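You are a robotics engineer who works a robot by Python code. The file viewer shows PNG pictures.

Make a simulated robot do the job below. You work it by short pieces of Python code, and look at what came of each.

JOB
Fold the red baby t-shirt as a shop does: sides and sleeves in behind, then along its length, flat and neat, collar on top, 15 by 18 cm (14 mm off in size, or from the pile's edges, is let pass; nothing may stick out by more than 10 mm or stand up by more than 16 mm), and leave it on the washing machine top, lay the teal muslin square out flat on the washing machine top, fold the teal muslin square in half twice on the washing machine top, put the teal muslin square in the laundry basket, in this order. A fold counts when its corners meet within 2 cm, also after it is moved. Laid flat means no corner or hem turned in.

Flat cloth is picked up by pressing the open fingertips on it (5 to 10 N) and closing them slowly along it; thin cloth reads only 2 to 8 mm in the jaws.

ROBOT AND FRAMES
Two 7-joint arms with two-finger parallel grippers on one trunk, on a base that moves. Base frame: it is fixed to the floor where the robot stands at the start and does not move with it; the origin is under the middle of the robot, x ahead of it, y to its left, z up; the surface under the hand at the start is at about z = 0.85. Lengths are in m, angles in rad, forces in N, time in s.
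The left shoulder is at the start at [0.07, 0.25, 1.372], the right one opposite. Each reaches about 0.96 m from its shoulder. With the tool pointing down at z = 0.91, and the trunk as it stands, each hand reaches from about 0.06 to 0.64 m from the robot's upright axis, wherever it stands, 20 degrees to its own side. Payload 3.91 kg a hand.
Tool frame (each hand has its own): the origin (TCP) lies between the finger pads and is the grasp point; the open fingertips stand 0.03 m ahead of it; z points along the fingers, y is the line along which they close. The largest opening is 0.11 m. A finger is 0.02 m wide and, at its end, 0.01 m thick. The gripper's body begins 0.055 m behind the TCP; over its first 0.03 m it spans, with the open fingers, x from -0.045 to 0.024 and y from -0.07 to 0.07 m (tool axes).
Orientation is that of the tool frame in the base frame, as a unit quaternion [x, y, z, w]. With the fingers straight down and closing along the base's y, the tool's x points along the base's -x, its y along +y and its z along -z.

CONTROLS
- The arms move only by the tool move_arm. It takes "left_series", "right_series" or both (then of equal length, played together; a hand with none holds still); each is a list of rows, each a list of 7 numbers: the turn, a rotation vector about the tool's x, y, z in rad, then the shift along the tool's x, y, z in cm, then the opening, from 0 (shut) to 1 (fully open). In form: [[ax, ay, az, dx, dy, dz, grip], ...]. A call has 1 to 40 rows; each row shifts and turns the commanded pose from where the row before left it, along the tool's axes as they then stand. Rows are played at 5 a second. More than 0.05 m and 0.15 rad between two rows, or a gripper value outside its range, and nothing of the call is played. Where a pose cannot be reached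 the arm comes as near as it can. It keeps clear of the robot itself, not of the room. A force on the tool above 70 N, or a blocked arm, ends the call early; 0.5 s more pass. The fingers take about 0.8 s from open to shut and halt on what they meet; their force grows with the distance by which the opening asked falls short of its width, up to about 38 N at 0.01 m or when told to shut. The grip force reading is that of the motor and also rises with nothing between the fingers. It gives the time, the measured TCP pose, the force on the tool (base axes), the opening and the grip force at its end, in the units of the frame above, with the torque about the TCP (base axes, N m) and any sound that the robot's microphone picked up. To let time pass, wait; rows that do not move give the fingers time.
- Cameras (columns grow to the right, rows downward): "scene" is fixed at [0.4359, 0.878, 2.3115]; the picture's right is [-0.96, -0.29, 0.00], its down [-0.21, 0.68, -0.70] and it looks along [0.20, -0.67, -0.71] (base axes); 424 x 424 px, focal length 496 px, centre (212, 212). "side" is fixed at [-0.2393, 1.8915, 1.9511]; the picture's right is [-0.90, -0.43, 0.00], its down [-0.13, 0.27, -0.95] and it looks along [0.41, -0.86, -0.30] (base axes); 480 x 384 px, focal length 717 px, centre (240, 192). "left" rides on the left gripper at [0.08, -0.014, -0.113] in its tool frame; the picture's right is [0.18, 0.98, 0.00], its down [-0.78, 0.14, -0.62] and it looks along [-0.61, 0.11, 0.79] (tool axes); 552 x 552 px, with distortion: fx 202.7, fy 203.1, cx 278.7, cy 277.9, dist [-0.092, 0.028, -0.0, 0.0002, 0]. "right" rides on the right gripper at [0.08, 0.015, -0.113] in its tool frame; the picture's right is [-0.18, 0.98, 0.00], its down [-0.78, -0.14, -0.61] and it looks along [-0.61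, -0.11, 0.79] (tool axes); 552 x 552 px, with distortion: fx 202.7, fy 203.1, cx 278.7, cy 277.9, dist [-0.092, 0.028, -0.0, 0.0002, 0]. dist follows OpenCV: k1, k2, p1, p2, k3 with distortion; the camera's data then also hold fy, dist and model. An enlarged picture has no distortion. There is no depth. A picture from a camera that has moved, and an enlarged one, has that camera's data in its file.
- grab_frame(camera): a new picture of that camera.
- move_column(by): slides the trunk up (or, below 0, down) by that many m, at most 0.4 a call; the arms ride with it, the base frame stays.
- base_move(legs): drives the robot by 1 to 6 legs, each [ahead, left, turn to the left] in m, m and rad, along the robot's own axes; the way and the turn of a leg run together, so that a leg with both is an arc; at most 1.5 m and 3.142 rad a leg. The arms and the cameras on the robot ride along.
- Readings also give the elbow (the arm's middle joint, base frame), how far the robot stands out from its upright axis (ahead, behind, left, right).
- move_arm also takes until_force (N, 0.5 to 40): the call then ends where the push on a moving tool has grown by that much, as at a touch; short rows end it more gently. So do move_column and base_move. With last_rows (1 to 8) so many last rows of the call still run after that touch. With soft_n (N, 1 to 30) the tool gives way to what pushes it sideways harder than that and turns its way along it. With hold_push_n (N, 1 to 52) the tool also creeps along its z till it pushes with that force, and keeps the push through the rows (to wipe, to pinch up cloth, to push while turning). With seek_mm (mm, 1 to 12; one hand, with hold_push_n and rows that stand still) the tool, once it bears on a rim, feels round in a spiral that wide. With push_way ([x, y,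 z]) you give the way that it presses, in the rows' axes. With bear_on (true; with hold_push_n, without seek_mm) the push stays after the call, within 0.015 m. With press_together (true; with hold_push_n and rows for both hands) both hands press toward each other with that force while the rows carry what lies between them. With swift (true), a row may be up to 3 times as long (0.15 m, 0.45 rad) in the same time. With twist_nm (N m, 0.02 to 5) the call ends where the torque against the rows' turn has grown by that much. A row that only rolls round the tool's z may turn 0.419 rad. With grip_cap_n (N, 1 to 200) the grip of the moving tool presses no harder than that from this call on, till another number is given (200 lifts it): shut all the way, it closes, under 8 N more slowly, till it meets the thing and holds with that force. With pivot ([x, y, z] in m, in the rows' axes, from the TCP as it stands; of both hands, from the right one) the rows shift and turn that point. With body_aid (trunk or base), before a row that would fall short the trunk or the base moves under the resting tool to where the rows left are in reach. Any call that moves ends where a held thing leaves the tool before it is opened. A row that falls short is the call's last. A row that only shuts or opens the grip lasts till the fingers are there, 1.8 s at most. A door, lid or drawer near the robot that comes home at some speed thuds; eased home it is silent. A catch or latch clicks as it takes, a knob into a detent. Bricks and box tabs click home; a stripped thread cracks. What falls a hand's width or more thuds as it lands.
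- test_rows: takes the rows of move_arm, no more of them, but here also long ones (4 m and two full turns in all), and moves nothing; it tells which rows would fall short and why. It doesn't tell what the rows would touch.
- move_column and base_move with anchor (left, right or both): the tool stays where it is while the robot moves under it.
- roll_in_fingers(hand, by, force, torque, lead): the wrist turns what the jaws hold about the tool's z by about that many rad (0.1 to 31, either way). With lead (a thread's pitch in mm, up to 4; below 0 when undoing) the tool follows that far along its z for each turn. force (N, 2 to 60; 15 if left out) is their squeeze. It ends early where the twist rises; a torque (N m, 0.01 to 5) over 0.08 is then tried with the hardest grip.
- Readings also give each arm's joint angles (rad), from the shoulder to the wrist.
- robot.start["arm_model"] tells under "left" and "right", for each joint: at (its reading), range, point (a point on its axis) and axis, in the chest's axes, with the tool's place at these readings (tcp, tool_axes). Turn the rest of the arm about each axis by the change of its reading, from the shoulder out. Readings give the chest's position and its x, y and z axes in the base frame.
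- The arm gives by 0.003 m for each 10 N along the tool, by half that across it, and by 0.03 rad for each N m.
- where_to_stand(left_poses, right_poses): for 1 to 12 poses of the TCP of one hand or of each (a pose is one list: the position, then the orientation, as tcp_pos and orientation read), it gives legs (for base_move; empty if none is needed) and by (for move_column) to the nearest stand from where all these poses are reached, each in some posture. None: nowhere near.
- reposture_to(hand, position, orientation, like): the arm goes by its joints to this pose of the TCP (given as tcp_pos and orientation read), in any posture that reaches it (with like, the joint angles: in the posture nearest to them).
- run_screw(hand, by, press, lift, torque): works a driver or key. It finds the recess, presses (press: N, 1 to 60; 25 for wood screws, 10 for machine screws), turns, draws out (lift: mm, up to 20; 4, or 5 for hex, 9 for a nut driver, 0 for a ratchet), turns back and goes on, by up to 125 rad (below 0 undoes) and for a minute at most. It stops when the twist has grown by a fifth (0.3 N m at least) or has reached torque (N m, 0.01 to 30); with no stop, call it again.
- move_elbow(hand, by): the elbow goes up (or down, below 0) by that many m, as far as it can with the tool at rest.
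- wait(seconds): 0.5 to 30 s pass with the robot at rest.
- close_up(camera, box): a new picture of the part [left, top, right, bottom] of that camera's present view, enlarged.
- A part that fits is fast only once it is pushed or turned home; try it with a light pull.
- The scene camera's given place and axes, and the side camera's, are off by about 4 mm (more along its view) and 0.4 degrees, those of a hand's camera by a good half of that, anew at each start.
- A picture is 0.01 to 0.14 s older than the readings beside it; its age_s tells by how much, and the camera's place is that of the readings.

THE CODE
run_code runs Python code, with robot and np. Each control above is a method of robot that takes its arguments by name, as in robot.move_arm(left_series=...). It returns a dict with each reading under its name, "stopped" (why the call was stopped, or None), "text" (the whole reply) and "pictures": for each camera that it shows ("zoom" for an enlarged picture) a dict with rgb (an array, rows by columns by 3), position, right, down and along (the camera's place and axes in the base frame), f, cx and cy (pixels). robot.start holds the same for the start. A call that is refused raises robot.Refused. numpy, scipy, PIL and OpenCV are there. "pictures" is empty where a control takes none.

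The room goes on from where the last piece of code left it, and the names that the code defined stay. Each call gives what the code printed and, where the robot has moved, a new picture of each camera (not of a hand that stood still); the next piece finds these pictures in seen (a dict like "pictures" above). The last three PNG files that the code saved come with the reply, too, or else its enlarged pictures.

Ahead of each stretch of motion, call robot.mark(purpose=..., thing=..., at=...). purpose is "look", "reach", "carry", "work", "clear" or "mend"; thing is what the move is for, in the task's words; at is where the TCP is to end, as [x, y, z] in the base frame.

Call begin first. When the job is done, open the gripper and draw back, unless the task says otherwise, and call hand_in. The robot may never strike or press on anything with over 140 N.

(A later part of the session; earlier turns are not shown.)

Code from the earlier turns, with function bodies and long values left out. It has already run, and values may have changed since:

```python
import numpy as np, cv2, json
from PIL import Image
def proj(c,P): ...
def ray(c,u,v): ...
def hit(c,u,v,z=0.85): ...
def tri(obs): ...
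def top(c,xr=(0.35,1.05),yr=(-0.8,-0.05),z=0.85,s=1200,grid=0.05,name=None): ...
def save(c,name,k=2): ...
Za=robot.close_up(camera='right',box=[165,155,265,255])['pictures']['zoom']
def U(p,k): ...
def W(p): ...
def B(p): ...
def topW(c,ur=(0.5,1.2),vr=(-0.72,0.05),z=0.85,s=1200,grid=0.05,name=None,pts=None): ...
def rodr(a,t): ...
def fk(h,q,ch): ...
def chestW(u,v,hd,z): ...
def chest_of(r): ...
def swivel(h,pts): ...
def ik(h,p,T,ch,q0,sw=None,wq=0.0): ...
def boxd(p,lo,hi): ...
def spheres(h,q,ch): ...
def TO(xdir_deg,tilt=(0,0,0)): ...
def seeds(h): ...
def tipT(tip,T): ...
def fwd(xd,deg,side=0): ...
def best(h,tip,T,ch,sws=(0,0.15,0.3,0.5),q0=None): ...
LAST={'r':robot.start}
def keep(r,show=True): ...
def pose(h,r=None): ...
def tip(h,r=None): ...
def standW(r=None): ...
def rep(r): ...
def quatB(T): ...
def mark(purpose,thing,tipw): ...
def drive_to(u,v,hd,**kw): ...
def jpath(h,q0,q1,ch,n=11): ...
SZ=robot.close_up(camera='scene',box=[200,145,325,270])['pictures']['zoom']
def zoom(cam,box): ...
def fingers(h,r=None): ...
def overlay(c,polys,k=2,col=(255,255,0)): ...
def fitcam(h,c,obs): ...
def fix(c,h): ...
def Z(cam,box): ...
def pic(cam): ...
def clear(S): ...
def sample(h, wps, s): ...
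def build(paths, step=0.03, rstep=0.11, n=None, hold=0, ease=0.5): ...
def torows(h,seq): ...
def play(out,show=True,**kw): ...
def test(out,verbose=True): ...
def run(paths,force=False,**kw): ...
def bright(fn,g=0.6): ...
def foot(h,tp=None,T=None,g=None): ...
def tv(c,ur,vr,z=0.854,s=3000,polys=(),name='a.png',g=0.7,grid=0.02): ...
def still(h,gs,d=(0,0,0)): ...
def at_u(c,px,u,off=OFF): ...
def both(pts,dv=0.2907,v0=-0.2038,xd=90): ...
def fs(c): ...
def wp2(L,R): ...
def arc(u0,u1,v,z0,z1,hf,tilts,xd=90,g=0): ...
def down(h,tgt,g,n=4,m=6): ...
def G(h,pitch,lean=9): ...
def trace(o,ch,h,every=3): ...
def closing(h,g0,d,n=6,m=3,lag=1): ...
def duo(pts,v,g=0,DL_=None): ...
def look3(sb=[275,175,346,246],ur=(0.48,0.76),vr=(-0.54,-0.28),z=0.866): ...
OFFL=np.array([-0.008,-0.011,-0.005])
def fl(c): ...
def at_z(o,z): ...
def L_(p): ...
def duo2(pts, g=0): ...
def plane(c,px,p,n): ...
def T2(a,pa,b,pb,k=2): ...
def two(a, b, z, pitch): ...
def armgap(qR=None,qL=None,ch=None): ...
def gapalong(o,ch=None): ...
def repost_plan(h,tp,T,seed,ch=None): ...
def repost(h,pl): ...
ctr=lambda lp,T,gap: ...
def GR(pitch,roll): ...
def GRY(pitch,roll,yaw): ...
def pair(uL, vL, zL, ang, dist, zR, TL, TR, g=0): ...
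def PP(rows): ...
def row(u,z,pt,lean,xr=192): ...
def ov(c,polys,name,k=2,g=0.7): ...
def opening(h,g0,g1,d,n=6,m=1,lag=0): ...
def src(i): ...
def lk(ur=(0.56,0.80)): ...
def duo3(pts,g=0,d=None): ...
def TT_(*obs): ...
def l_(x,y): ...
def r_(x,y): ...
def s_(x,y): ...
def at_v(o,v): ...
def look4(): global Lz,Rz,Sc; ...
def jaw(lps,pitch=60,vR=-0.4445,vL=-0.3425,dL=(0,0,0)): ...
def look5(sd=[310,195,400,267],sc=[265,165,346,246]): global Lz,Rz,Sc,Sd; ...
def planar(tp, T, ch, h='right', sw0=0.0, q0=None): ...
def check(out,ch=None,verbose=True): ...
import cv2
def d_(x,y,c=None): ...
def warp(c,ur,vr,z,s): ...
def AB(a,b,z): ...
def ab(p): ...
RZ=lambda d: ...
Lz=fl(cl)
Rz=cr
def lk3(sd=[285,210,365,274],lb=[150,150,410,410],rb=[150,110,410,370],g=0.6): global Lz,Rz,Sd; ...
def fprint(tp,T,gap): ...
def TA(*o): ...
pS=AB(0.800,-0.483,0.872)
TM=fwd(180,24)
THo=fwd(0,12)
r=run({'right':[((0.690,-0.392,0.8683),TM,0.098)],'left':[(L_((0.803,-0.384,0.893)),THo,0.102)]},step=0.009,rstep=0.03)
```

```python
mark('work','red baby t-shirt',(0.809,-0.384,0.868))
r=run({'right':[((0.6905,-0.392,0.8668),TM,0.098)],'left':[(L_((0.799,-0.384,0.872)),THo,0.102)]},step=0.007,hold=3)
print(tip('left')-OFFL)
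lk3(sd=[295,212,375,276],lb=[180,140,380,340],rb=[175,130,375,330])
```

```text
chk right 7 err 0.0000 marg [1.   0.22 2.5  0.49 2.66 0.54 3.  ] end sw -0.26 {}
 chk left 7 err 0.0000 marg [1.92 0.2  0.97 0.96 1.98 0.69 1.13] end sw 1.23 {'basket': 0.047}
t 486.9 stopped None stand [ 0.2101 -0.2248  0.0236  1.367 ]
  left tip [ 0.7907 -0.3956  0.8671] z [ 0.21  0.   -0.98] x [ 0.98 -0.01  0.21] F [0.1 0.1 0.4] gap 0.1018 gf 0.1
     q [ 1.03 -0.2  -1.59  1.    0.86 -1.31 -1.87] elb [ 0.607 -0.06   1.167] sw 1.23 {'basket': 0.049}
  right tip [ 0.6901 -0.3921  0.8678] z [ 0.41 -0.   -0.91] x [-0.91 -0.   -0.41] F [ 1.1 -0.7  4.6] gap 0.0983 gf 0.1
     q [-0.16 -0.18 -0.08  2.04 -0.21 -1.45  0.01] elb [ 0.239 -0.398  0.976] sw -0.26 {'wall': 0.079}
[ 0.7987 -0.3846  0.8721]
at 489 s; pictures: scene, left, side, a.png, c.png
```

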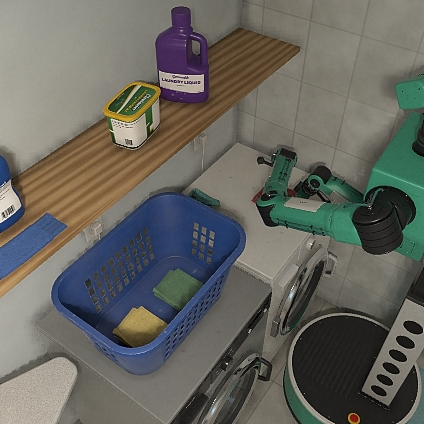

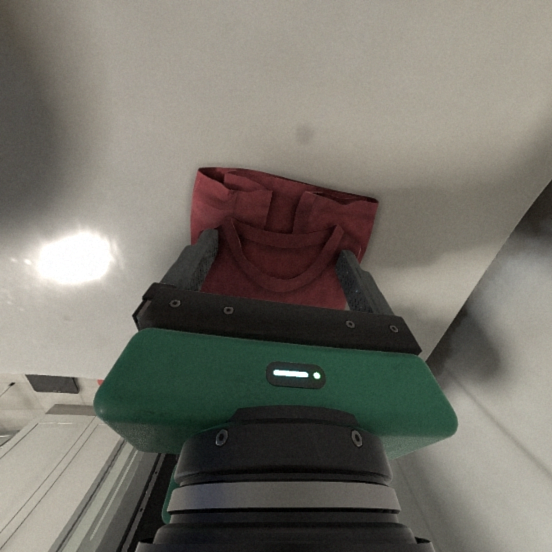

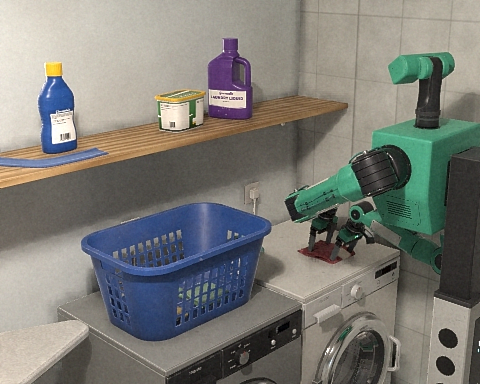

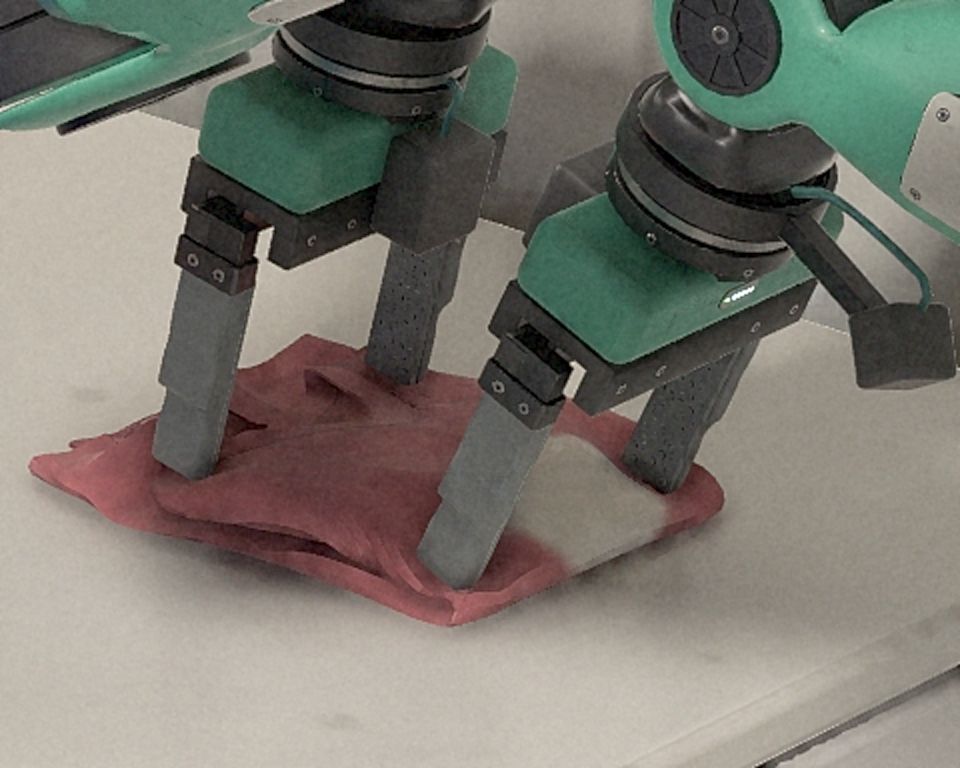

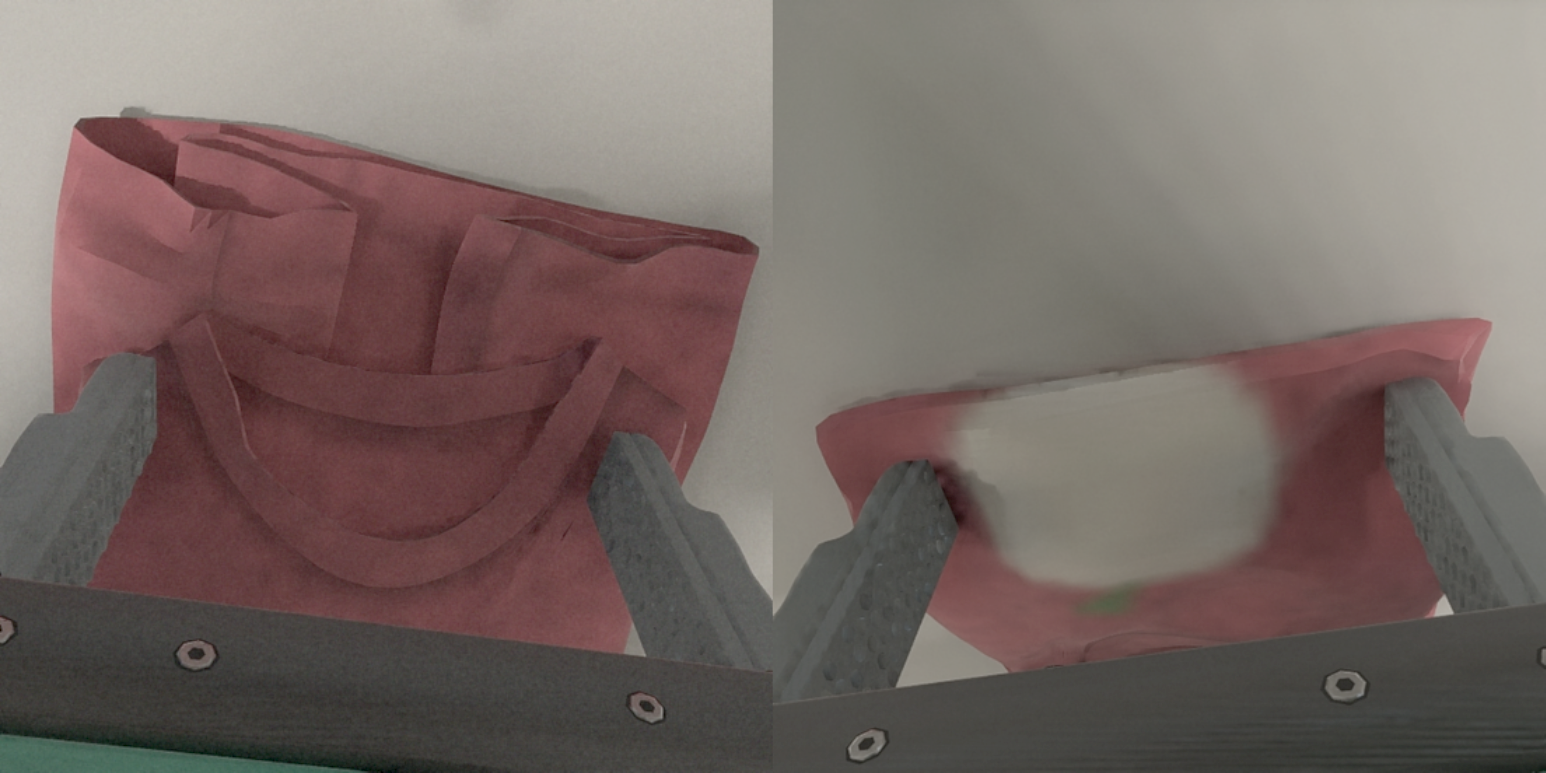

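```python
r=run({'left':[(L_((0.800,-0.384,0.8672)),THo,0.102),(L_((0.810,-0.384,0.8668)),THo,0.102)]},step=0.003,hold=2)
print(tip('left')-OFFL)
lk3(sd=[295,212,375,276],lb=[180,140,380,340],rb=[175,130,375,330])
tv(Lz,(0.75,0.88),(-0.48,-0.29),z=0.866,s=5000,name='b.png')
```

```text
chk left 9 err 0.0000 marg [1.94 0.18 0.97 0.89 1.99 0.71 1.1 ] end sw 1.23 {'basket': 0.052}
t 493.1 stopped None stand [ 0.2101 -0.2248  0.0236  1.367 ]
  left tip [ 0.8016 -0.3947  0.8626] z [ 0.21 -0.   -0.98] x [0.98 0.   0.21] F [-0.2  0.3  0.6] gap 0.1018 gf 0.0
     q [ 1.03 -0.21 -1.58  0.96  0.86 -1.28 -1.89] elb [ 0.606 -0.065  1.168] sw 1.23 {'basket': 0.053}
  right tip [ 0.6901 -0.3921  0.8678] z [ 0.41 -0.   -0.91] x [-0.91 -0.   -0.41] F [ 1.2 -0.7  4.3] gap 0.0983 gf 0.0
     q [-0.16 -0.18 -0.08  2.04 -0.21 -1.45  0.01] elb [ 0.239 -0.398  0.976] sw -0.26 {'wall': 0.079}
[ 0.8096 -0.3837  0.8676]
at 493 s; pictures: scene, left, side, a.png, c.png, b.png
```

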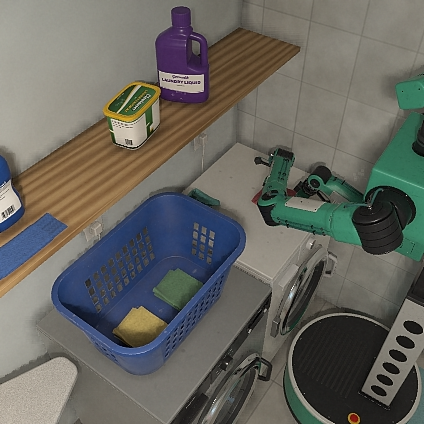

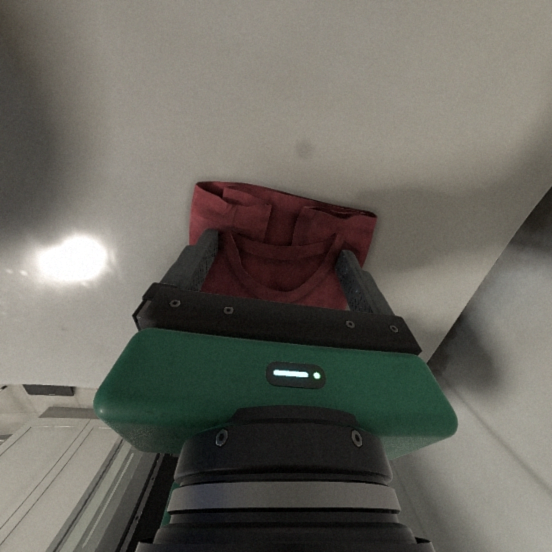

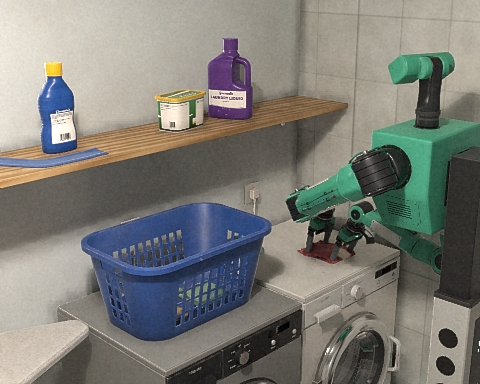

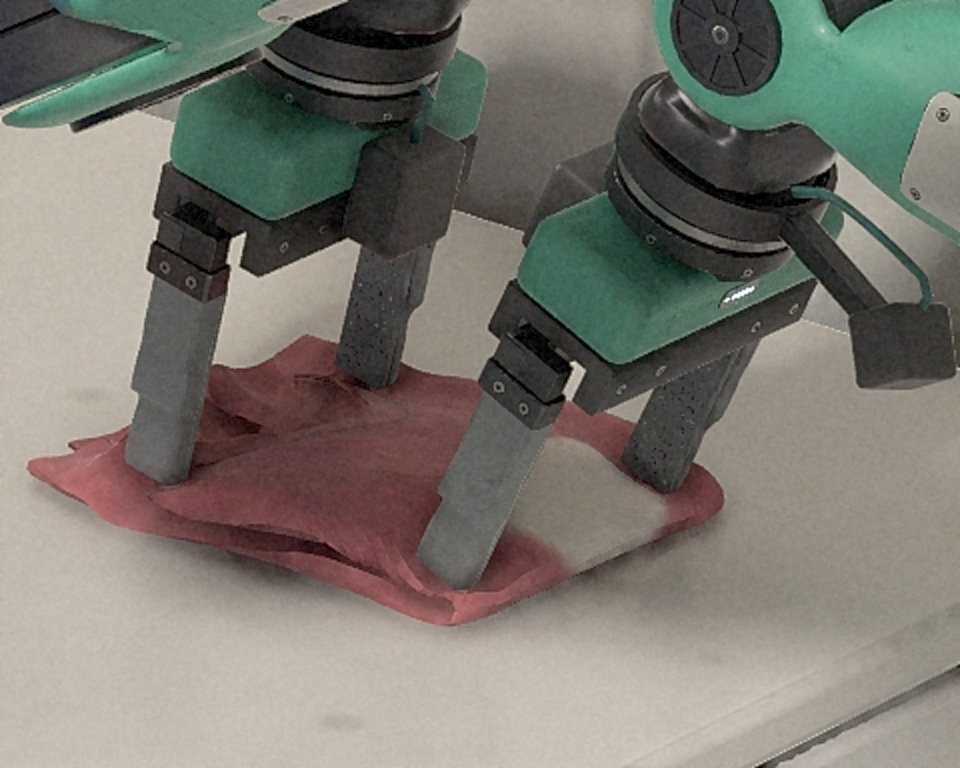

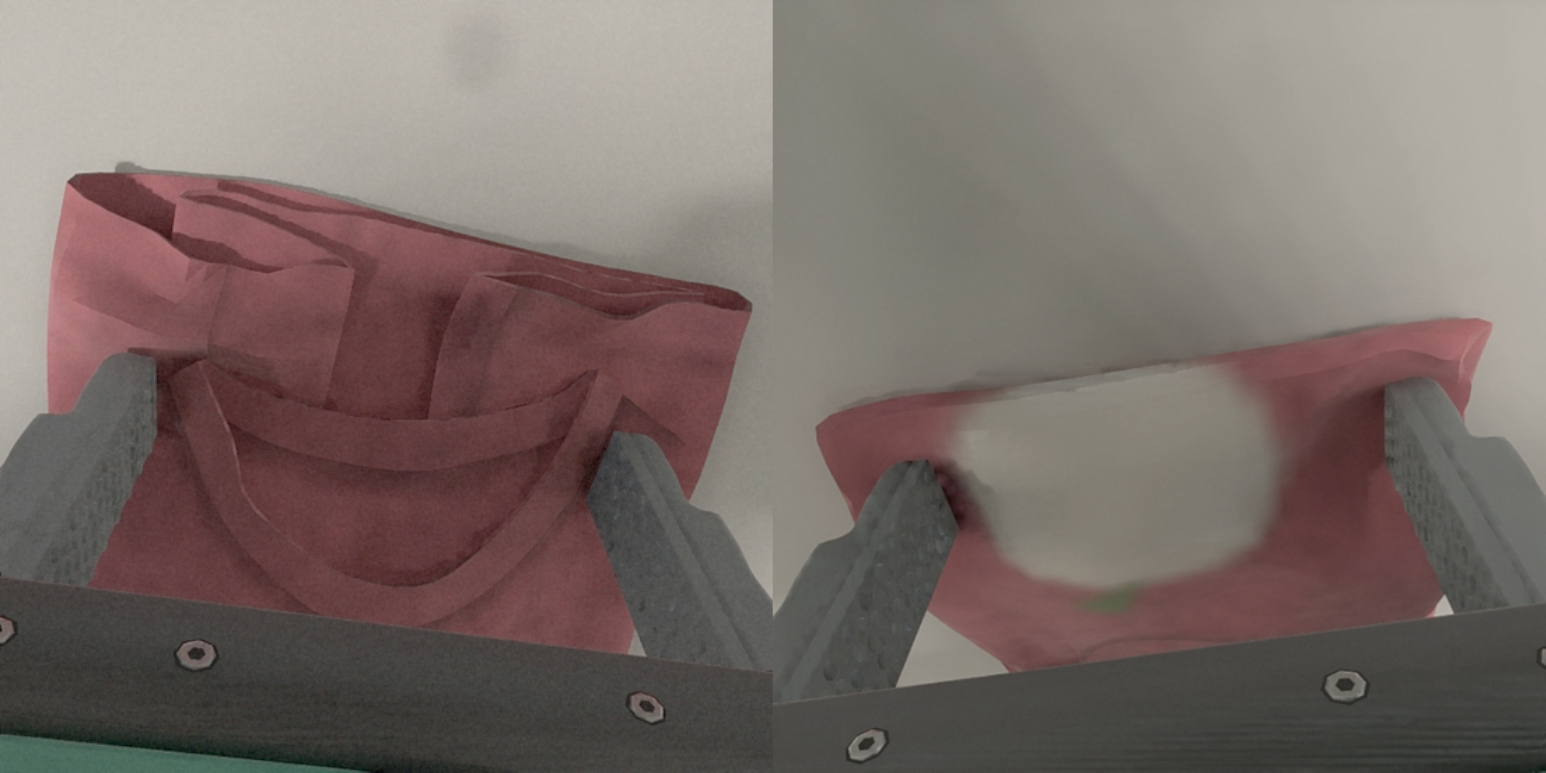

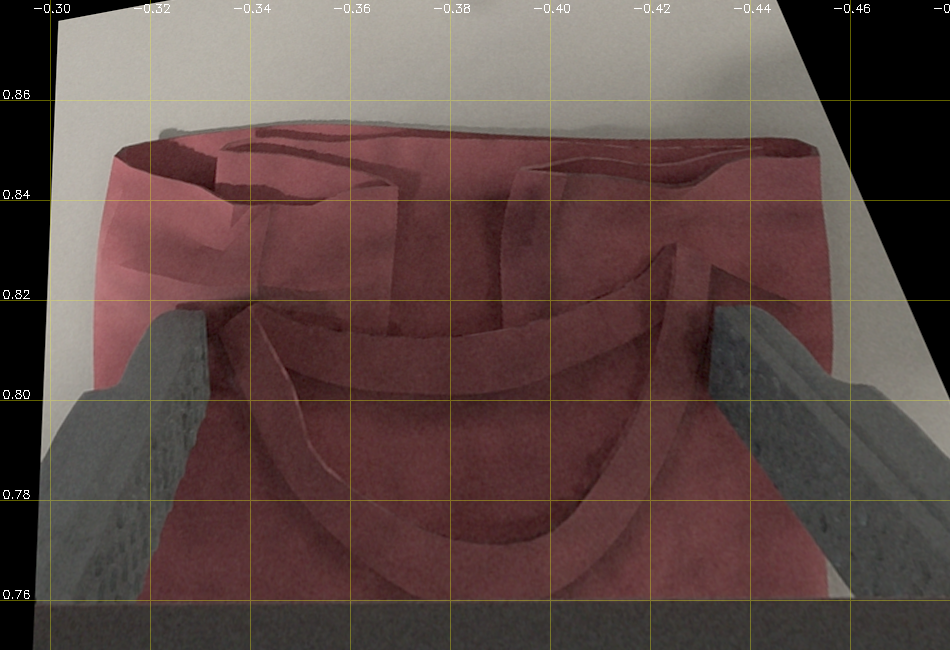

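```python
print('L fold',TT_(r_(1492,321),d_(452,600)))
print('R fold',TT_(r_(817,428),d_(724,497)))
print('L hem',TT_(l_(68,183),d_(28,466)))
print('R hem',TT_(l_(751,303),d_(305,335)))
print('R tip',TT_(l_(598,370),d_(295,377)))
tv(Rz,(0.64,0.78),(-0.48,-0.29),z=0.864,s=5000,name='b.png')
import re
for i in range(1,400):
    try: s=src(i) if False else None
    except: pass
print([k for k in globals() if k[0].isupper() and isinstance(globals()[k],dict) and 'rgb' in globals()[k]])
```

```text
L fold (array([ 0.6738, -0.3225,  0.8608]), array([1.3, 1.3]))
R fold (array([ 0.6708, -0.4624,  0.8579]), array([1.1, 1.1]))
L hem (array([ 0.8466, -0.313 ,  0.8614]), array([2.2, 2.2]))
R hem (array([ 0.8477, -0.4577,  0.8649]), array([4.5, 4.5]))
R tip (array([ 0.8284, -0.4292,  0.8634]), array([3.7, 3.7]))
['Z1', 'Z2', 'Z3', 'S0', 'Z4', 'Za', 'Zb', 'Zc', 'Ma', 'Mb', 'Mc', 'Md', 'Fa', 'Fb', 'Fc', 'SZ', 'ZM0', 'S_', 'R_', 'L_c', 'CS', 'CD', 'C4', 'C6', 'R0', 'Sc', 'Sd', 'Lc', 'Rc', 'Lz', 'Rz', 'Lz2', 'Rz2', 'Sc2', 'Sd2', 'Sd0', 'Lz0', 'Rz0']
at 493 s; pictures: b.png
```

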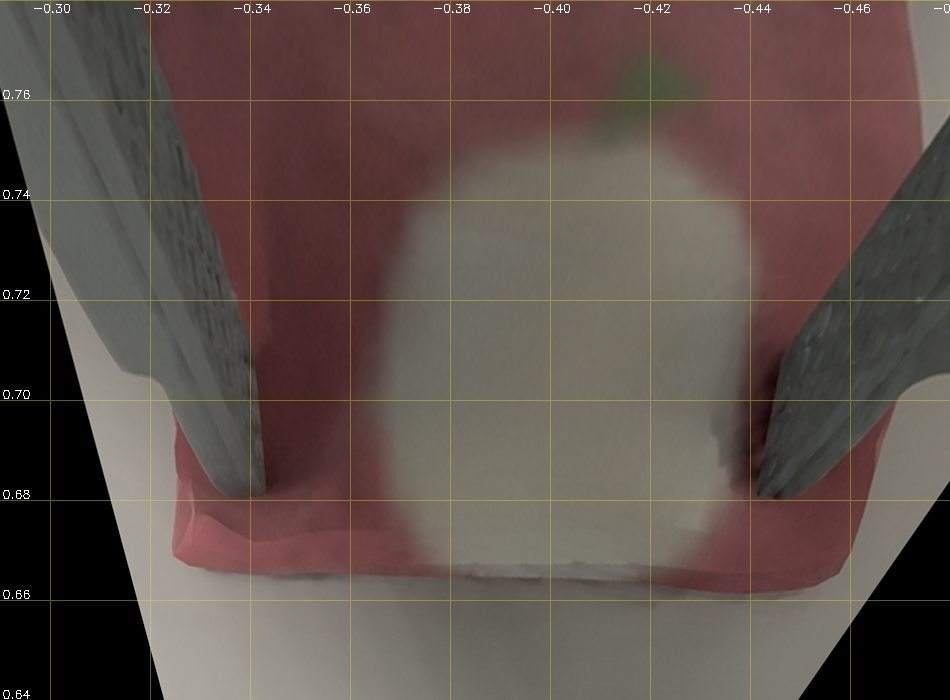

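```python
names=['Z1','Z2','Z3','S0','Z4','Za','Zb','Zc','Fa','Fb','Fc','SZ','ZM0','S_','CS','CD','C4','C6','R0','Ma']
ims=[]
for n in names:
    im=cv2.resize(globals()[n]['rgb'],(300,300)).copy();cv2.putText(im,n,(5,25),0,0.9,(255,255,0),2);ims.append(im)
Image.fromarray(np.vstack([np.hstack(ims[i:i+5]) for i in range(0,20,5)])).save('a.png')
```

```text
at 493 s; pictures: a.png
```

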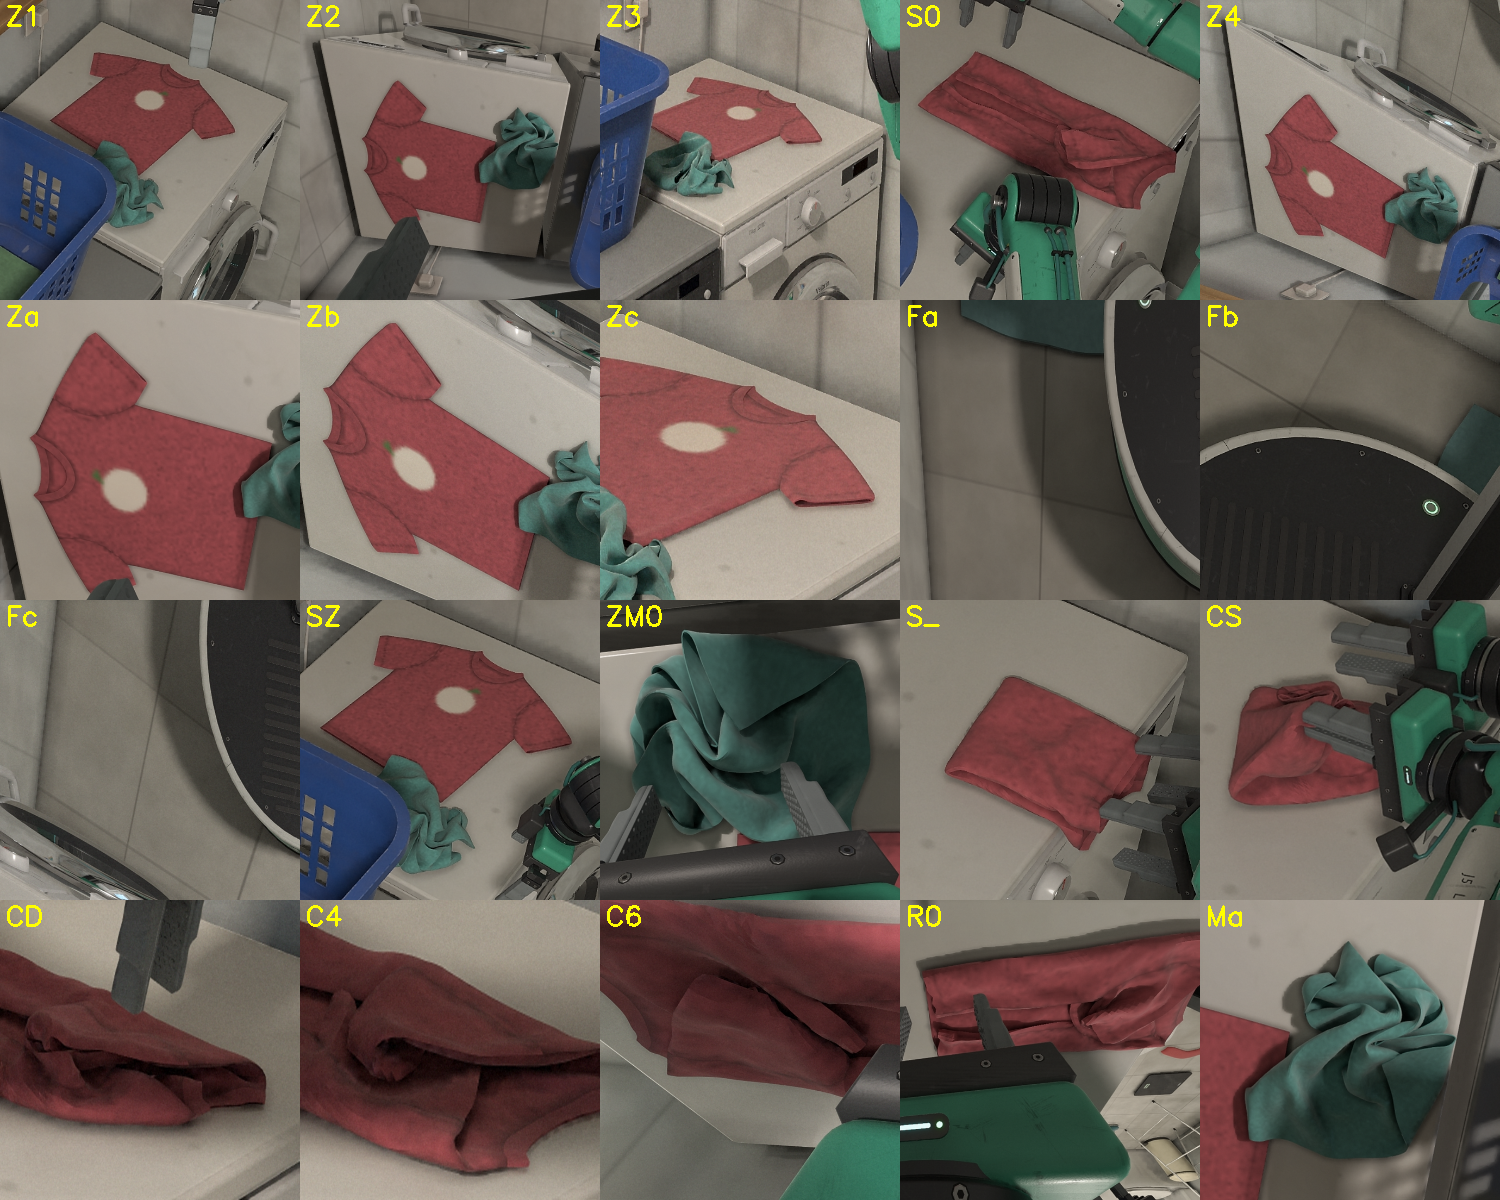

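```python
tv(fs(SZ),(0.58,1.12),(-0.64,-0.14),z=0.857,s=2000,name='a.png')
tv(Za,(0.58,1.12),(-0.64,-0.14),z=0.857,s=2000,name='b.png')
```

```text
at 493 s; pictures: a.png, b.png
```

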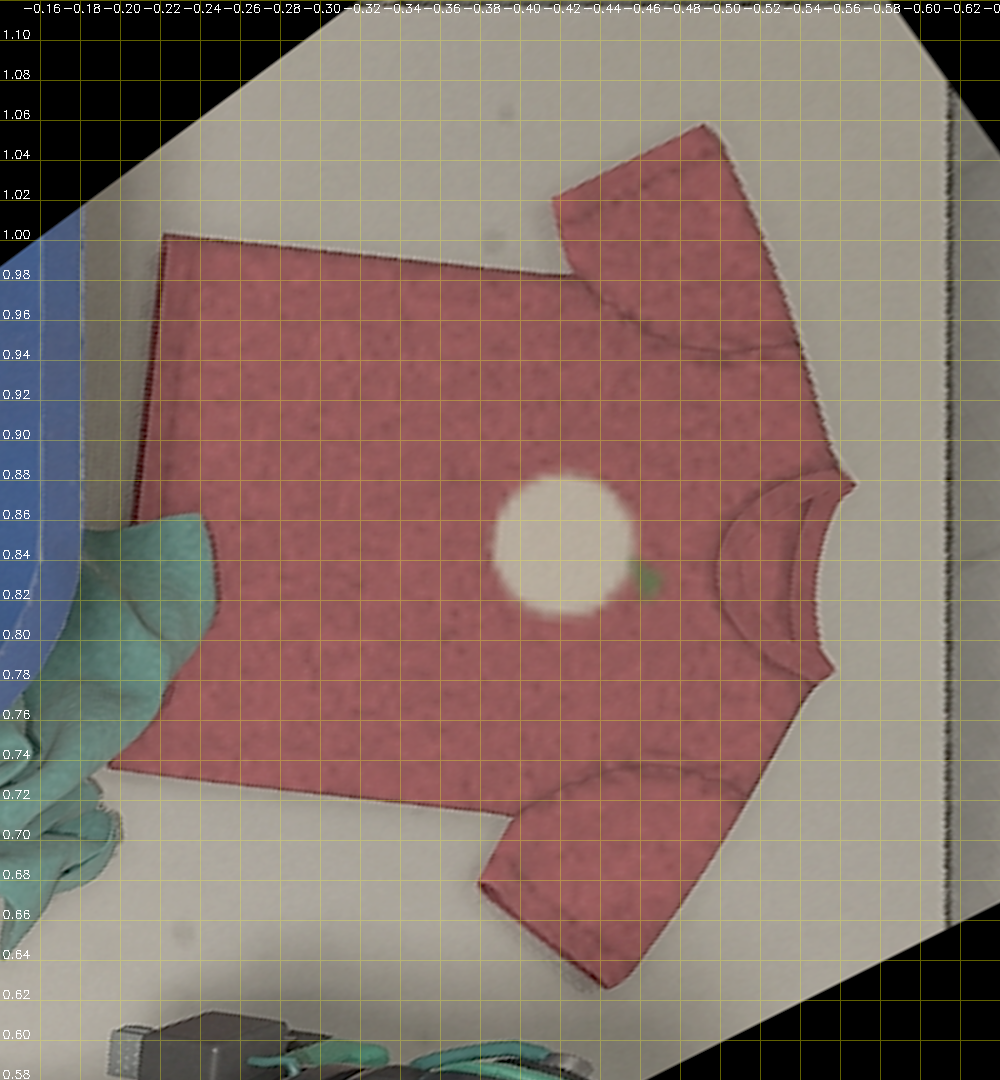

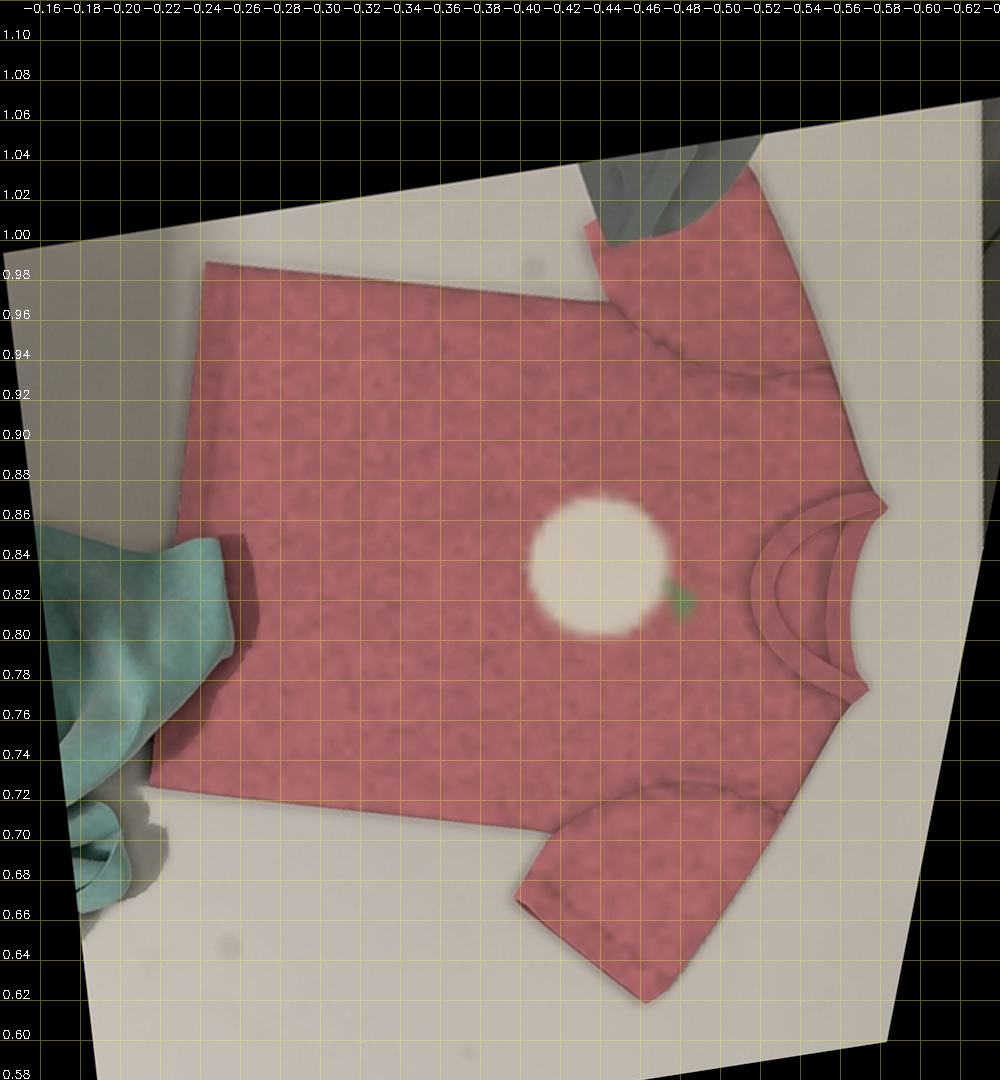

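```python
pl={'left':[(L_((0.73,-0.384,0.866)),fwd(0,20),0.102),(L_((0.655,-0.384,0.867)),fwd(0,24),0.102)],
    'right':[((0.61,-0.392,0.870),fwd(180,34),0.098),((0.525,-0.392,0.90),fwd(180,42),0.098)]}
o=build(pl,step=0.015);print(check(o),test(o))
trace(o,chest_of(LAST['r']),'left');trace(o,chest_of(LAST['r']),'right')
```

```text
 chk left 14 err 0.0000 marg [1.94 0.2  0.79 0.94 2.01 0.52 1.14] end sw 1.19 {'basket': 0.026, 'top': 0.068}
 chk right 14 err 0.0000 marg [0.34 0.22 2.37 0.14 2.57 0.58 2.91] end sw -0.66 {}
  test: every row is in reach
True True
left [ 0.794 -0.395  0.862] [ 1.02 -0.2  -1.59  0.98  0.85 -1.28 -1.86] e0.000 elb [ 0.6  -0.06  1.17]
left [ 0.759 -0.395  0.861] [ 1.   -0.16 -1.64  1.14  0.76 -1.32 -1.72] e0.000 elb [ 0.6  -0.05  1.16]
left [ 0.717 -0.395  0.861] [ 0.98 -0.13 -1.7   1.3   0.65 -1.38 -1.58] e0.000 elb [ 0.6  -0.04  1.14]
left [ 0.679 -0.395  0.861] [ 0.95 -0.12 -1.74  1.4   0.58 -1.43 -1.48] e0.000 elb [ 0.59 -0.03  1.14]
left [ 0.653 -0.395  0.862] [ 0.93 -0.12 -1.77  1.47  0.53 -1.48 -1.41] e0.000 elb [ 0.59 -0.03  1.13]
right [ 0.683 -0.392  0.868] [-0.18 -0.18 -0.08  2.05 -0.21 -1.43  0.01] e0.000 elb [ 0.23 -0.4   0.98]
right [ 0.648 -0.392  0.868] [-0.32 -0.17 -0.1   2.13 -0.21 -1.31  0.02] e0.000 elb [ 0.18 -0.4   0.99]
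right [ 0.605 -0.392  0.87 ] [-0.49 -0.15 -0.14  2.22 -0.23 -1.14  0.05] e0.000 elb [ 0.11 -0.41  1.01]
right [ 0.563 -0.392  0.881] [-0.65 -0.14 -0.17  2.3  -0.26 -0.99  0.07] e0.000 elb [ 0.06 -0.42  1.04]
right [ 0.532 -0.392  0.896] [-0.78 -0.13 -0.19  2.36 -0.29 -0.87  0.09] e0.000 elb [ 0.02 -0.42  1.07]
at 493 s; pictures: scene, side
```

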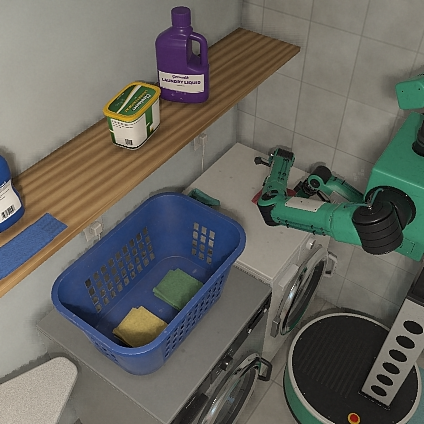

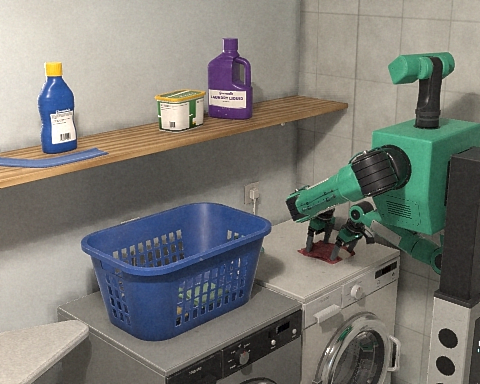

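```python
mark('mend','red baby t-shirt',(0.81,-0.384,0.865))
r=keep(robot.move_elbow(hand='left',by=-0.055))
r=run({'left':[(L_((0.8095,-0.384,0.860)),THo,0.102)]},step=0.003,until_force=3.5)
print(tip('left')-OFFL)
o=build(pl,step=0.015);print(check(o),test(o))
trace(o,chest_of(LAST['r']),'left')
```

```text
t 494.3 stopped None stand [ 0.2101 -0.2248  0.0236  1.3678]
  left tip [ 0.8022 -0.3941  0.8621] z [ 0.21 -0.   -0.98] x [0.98 0.   0.21] F [-0.1  0.8  0.4] gap 0.1018 gf 0.0
     q [ 0.86 -0.23 -1.27  0.96  0.56 -1.4  -2.04] elb [ 0.568 -0.075  1.12 ] sw 0.84 {'basket': 0.075, 'top': 0.08}
  right tip [ 0.6901 -0.3921  0.8677] z [ 0.41 -0.   -0.91] x [-0.91 -0.   -0.41] F [ 1.  -0.8  4.8] gap 0.0983 gf 0.1
     q [-0.16 -0.18 -0.08  2.03 -0.21 -1.45  0.01] elb [ 0.239 -0.398  0.977] sw -0.26 {'wall': 0.079}
 chk left 3 err 0.0000 marg [2.   0.15 1.29 0.88 2.3  0.62 0.95] end sw 0.83 {}
t 495.7 stopped stopped in row 3 (left hand): the force on the tool changed by as much as was asked; the commanded pose now lies on the row's line, as far along as the tool got stand [ 0.2101 -0.2248  0.0236  1.3679]
  left tip [ 0.8014 -0.3956  0.8587] z [ 0.21 -0.   -0.98] x [0.98 0.   0.21] F [0.  0.5 2.8] gap 0.1015 gf 0.1
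     q [ 0.85 -0.24 -1.27  0.94  0.55 -1.39 -2.04] elb [ 0.568 -0.076  1.119] sw 0.84 {'basket': 0.077, 'top': 0.076}
  right tip [ 0.6901 -0.3916  0.8685] z [ 0.41 -0.   -0.91] x [-0.91  0.   -0.41] F [ 0.6 -1.2  2.1] gap 0.0983 gf 0.0
     q [-0.16 -0.18 -0.07  2.04 -0.21 -1.45  0.01] elb [ 0.238 -0.397  0.977] sw -0.26 {'wall': 0.079}
[ 0.8094 -0.3846  0.8637]
 chk left 14 err 0.0000 marg [1.82 0.17 1.07 0.93 2.32 0.41 0.99] end sw 0.79 {'basket': 0.068, 'top': 0.068}
 chk right 14 err 0.0000 marg [0.34 0.22 2.37 0.14 2.57 0.58 2.91] end sw -0.66 {}
  test: every row is in reach
True True
left [ 0.794 -0.396  0.859] [ 0.84 -0.23 -1.28  0.97  0.54 -1.39 -2.01] e0.000 elb [ 0.56 -0.07  1.12]
left [ 0.759 -0.395  0.86 ] [ 0.79 -0.18 -1.34  1.14  0.46 -1.44 -1.91] e0.000 elb [ 0.55 -0.05  1.1 ]
left [ 0.717 -0.395  0.861] [ 0.74 -0.14 -1.4   1.3   0.36 -1.5  -1.8 ] e0.000 elb [ 0.54 -0.04  1.08]
left [ 0.68  -0.395  0.862] [ 0.7  -0.12 -1.45  1.4   0.3  -1.55 -1.72] e0.000 elb [ 0.53 -0.03  1.07]
left [ 0.653 -0.395  0.862] [ 0.67 -0.11 -1.49  1.47  0.25 -1.59 -1.67] e0.000 elb [ 0.52 -0.03  1.06]
at 496 s; pictures: scene, left, side
```

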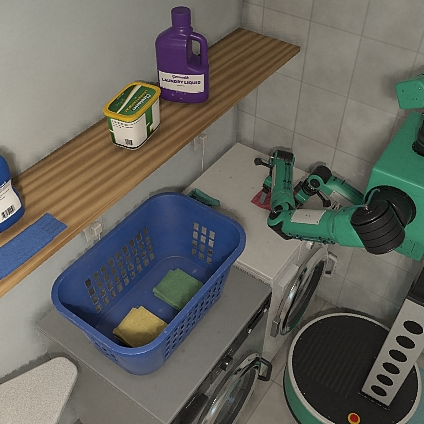

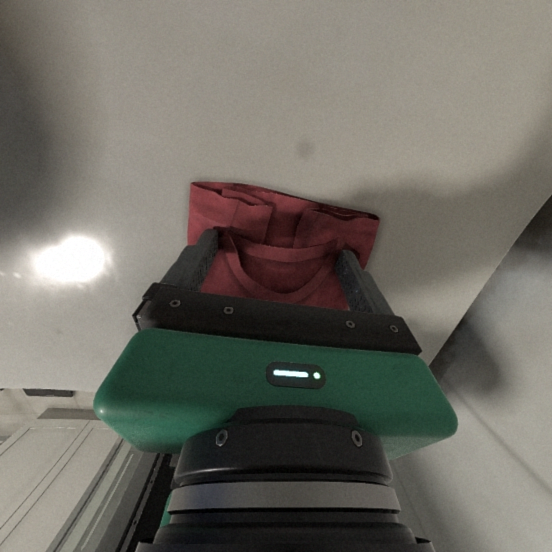

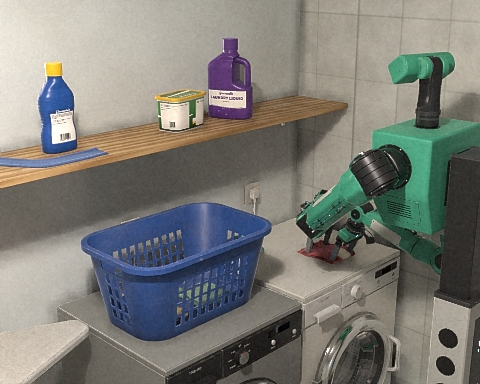

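```python
mark('reach','red baby t-shirt',(0.532,-0.392,0.905))
r=run({'right':[((0.675,-0.392,0.895),fwd(180,27),0.098),((0.532,-0.392,0.905),fwd(180,42),0.098)]},step=0.025)
if r is not None and r['stopped'] is None:
    mark('work','red baby t-shirt',(0.657,-0.388,0.864))
    t0=tip('left')
    r=run({'left':[(t0+[-0.152,0,-0.0005],THo,0.102)]},step=0.014,hold_push_n=4)
print(tip('left')-OFFL)
c2=zoom('side',[320,220,400,284]);save(c2,'a.png',2);bright('a.png',0.7);Sd=fs(c2)
c2=zoom('scene',[275,170,355,250]);save(c2,'b.png',2);Sc=fs(c2)
cl=Z('left',[180,140,380,340]);cr=Z('right',[155,130,395,370]);Lz=fl(cl);Rz=cr
Image.fromarray(cv2.resize(np.hstack([cl['rgb'],cr['rgb']]),None,fx=1.4,fy=1.4)).save('c.png');bright('c.png',0.6)
```

```text
chk right 9 err 0.0000 marg [0.36 0.22 2.36 0.14 2.57 0.54 2.9 ] end sw -0.62 {}
t 498.3 stopped None stand [ 0.2101 -0.2248  0.0236  1.3679]
  left tip [ 0.8015 -0.3956  0.8585] z [ 0.21 -0.   -0.98] x [0.98 0.   0.21] F [0.1 0.3 3.2] gap 0.1015 gf 0.1
     q [ 0.85 -0.24 -1.27  0.94  0.56 -1.39 -2.04] elb [ 0.567 -0.077  1.12 ] sw 0.84 {'basket': 0.078, 'top': 0.075}
  right tip [ 0.5316 -0.3928  0.9047] z [ 0.67 -0.   -0.74] x [-0.74  0.   -0.67] F [ 0.1 -1.1 -0.9] gap 0.0983 gf 0.0
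     q [-0.78 -0.07 -0.24  2.38 -0.34 -0.89  0.18] elb [ 0.017 -0.447  1.072] sw -0.57 {'wall': 0.079}
 chk left 14 err 0.0000 marg [1.83 0.17 1.17 0.91 2.31 0.41 0.97] end sw 0.75 {}
t 501.6 stopped None stand [ 0.2101 -0.2248  0.0236  1.3679]
  left tip [ 0.6519 -0.3957  0.8577] z [ 0.21 -0.   -0.98] x [ 0.98 -0.    0.21] F [2.5 0.4 9.5] gap 0.1015 gf 0.0
     q [ 0.68 -0.12 -1.4   1.4   0.44 -1.6  -1.77] elb [ 0.523 -0.034  1.063] sw 0.76 {'top': 0.074}
  right tip [ 0.5316 -0.3922  0.9047] z [ 0.67 -0.01 -0.74] x [-0.74 -0.   -0.67] F [ 0.1 -1.  -0.6] gap 0.0983 gf 0.0
     q [-0.78 -0.07 -0.24  2.38 -0.34 -0.89  0.18] elb [ 0.017 -0.446  1.071] sw -0.57 {'wall': 0.079}
[ 0.6599 -0.3847  0.8627]
at 502 s; pictures: scene, right, left, side, a.png, b.png, c.png
```

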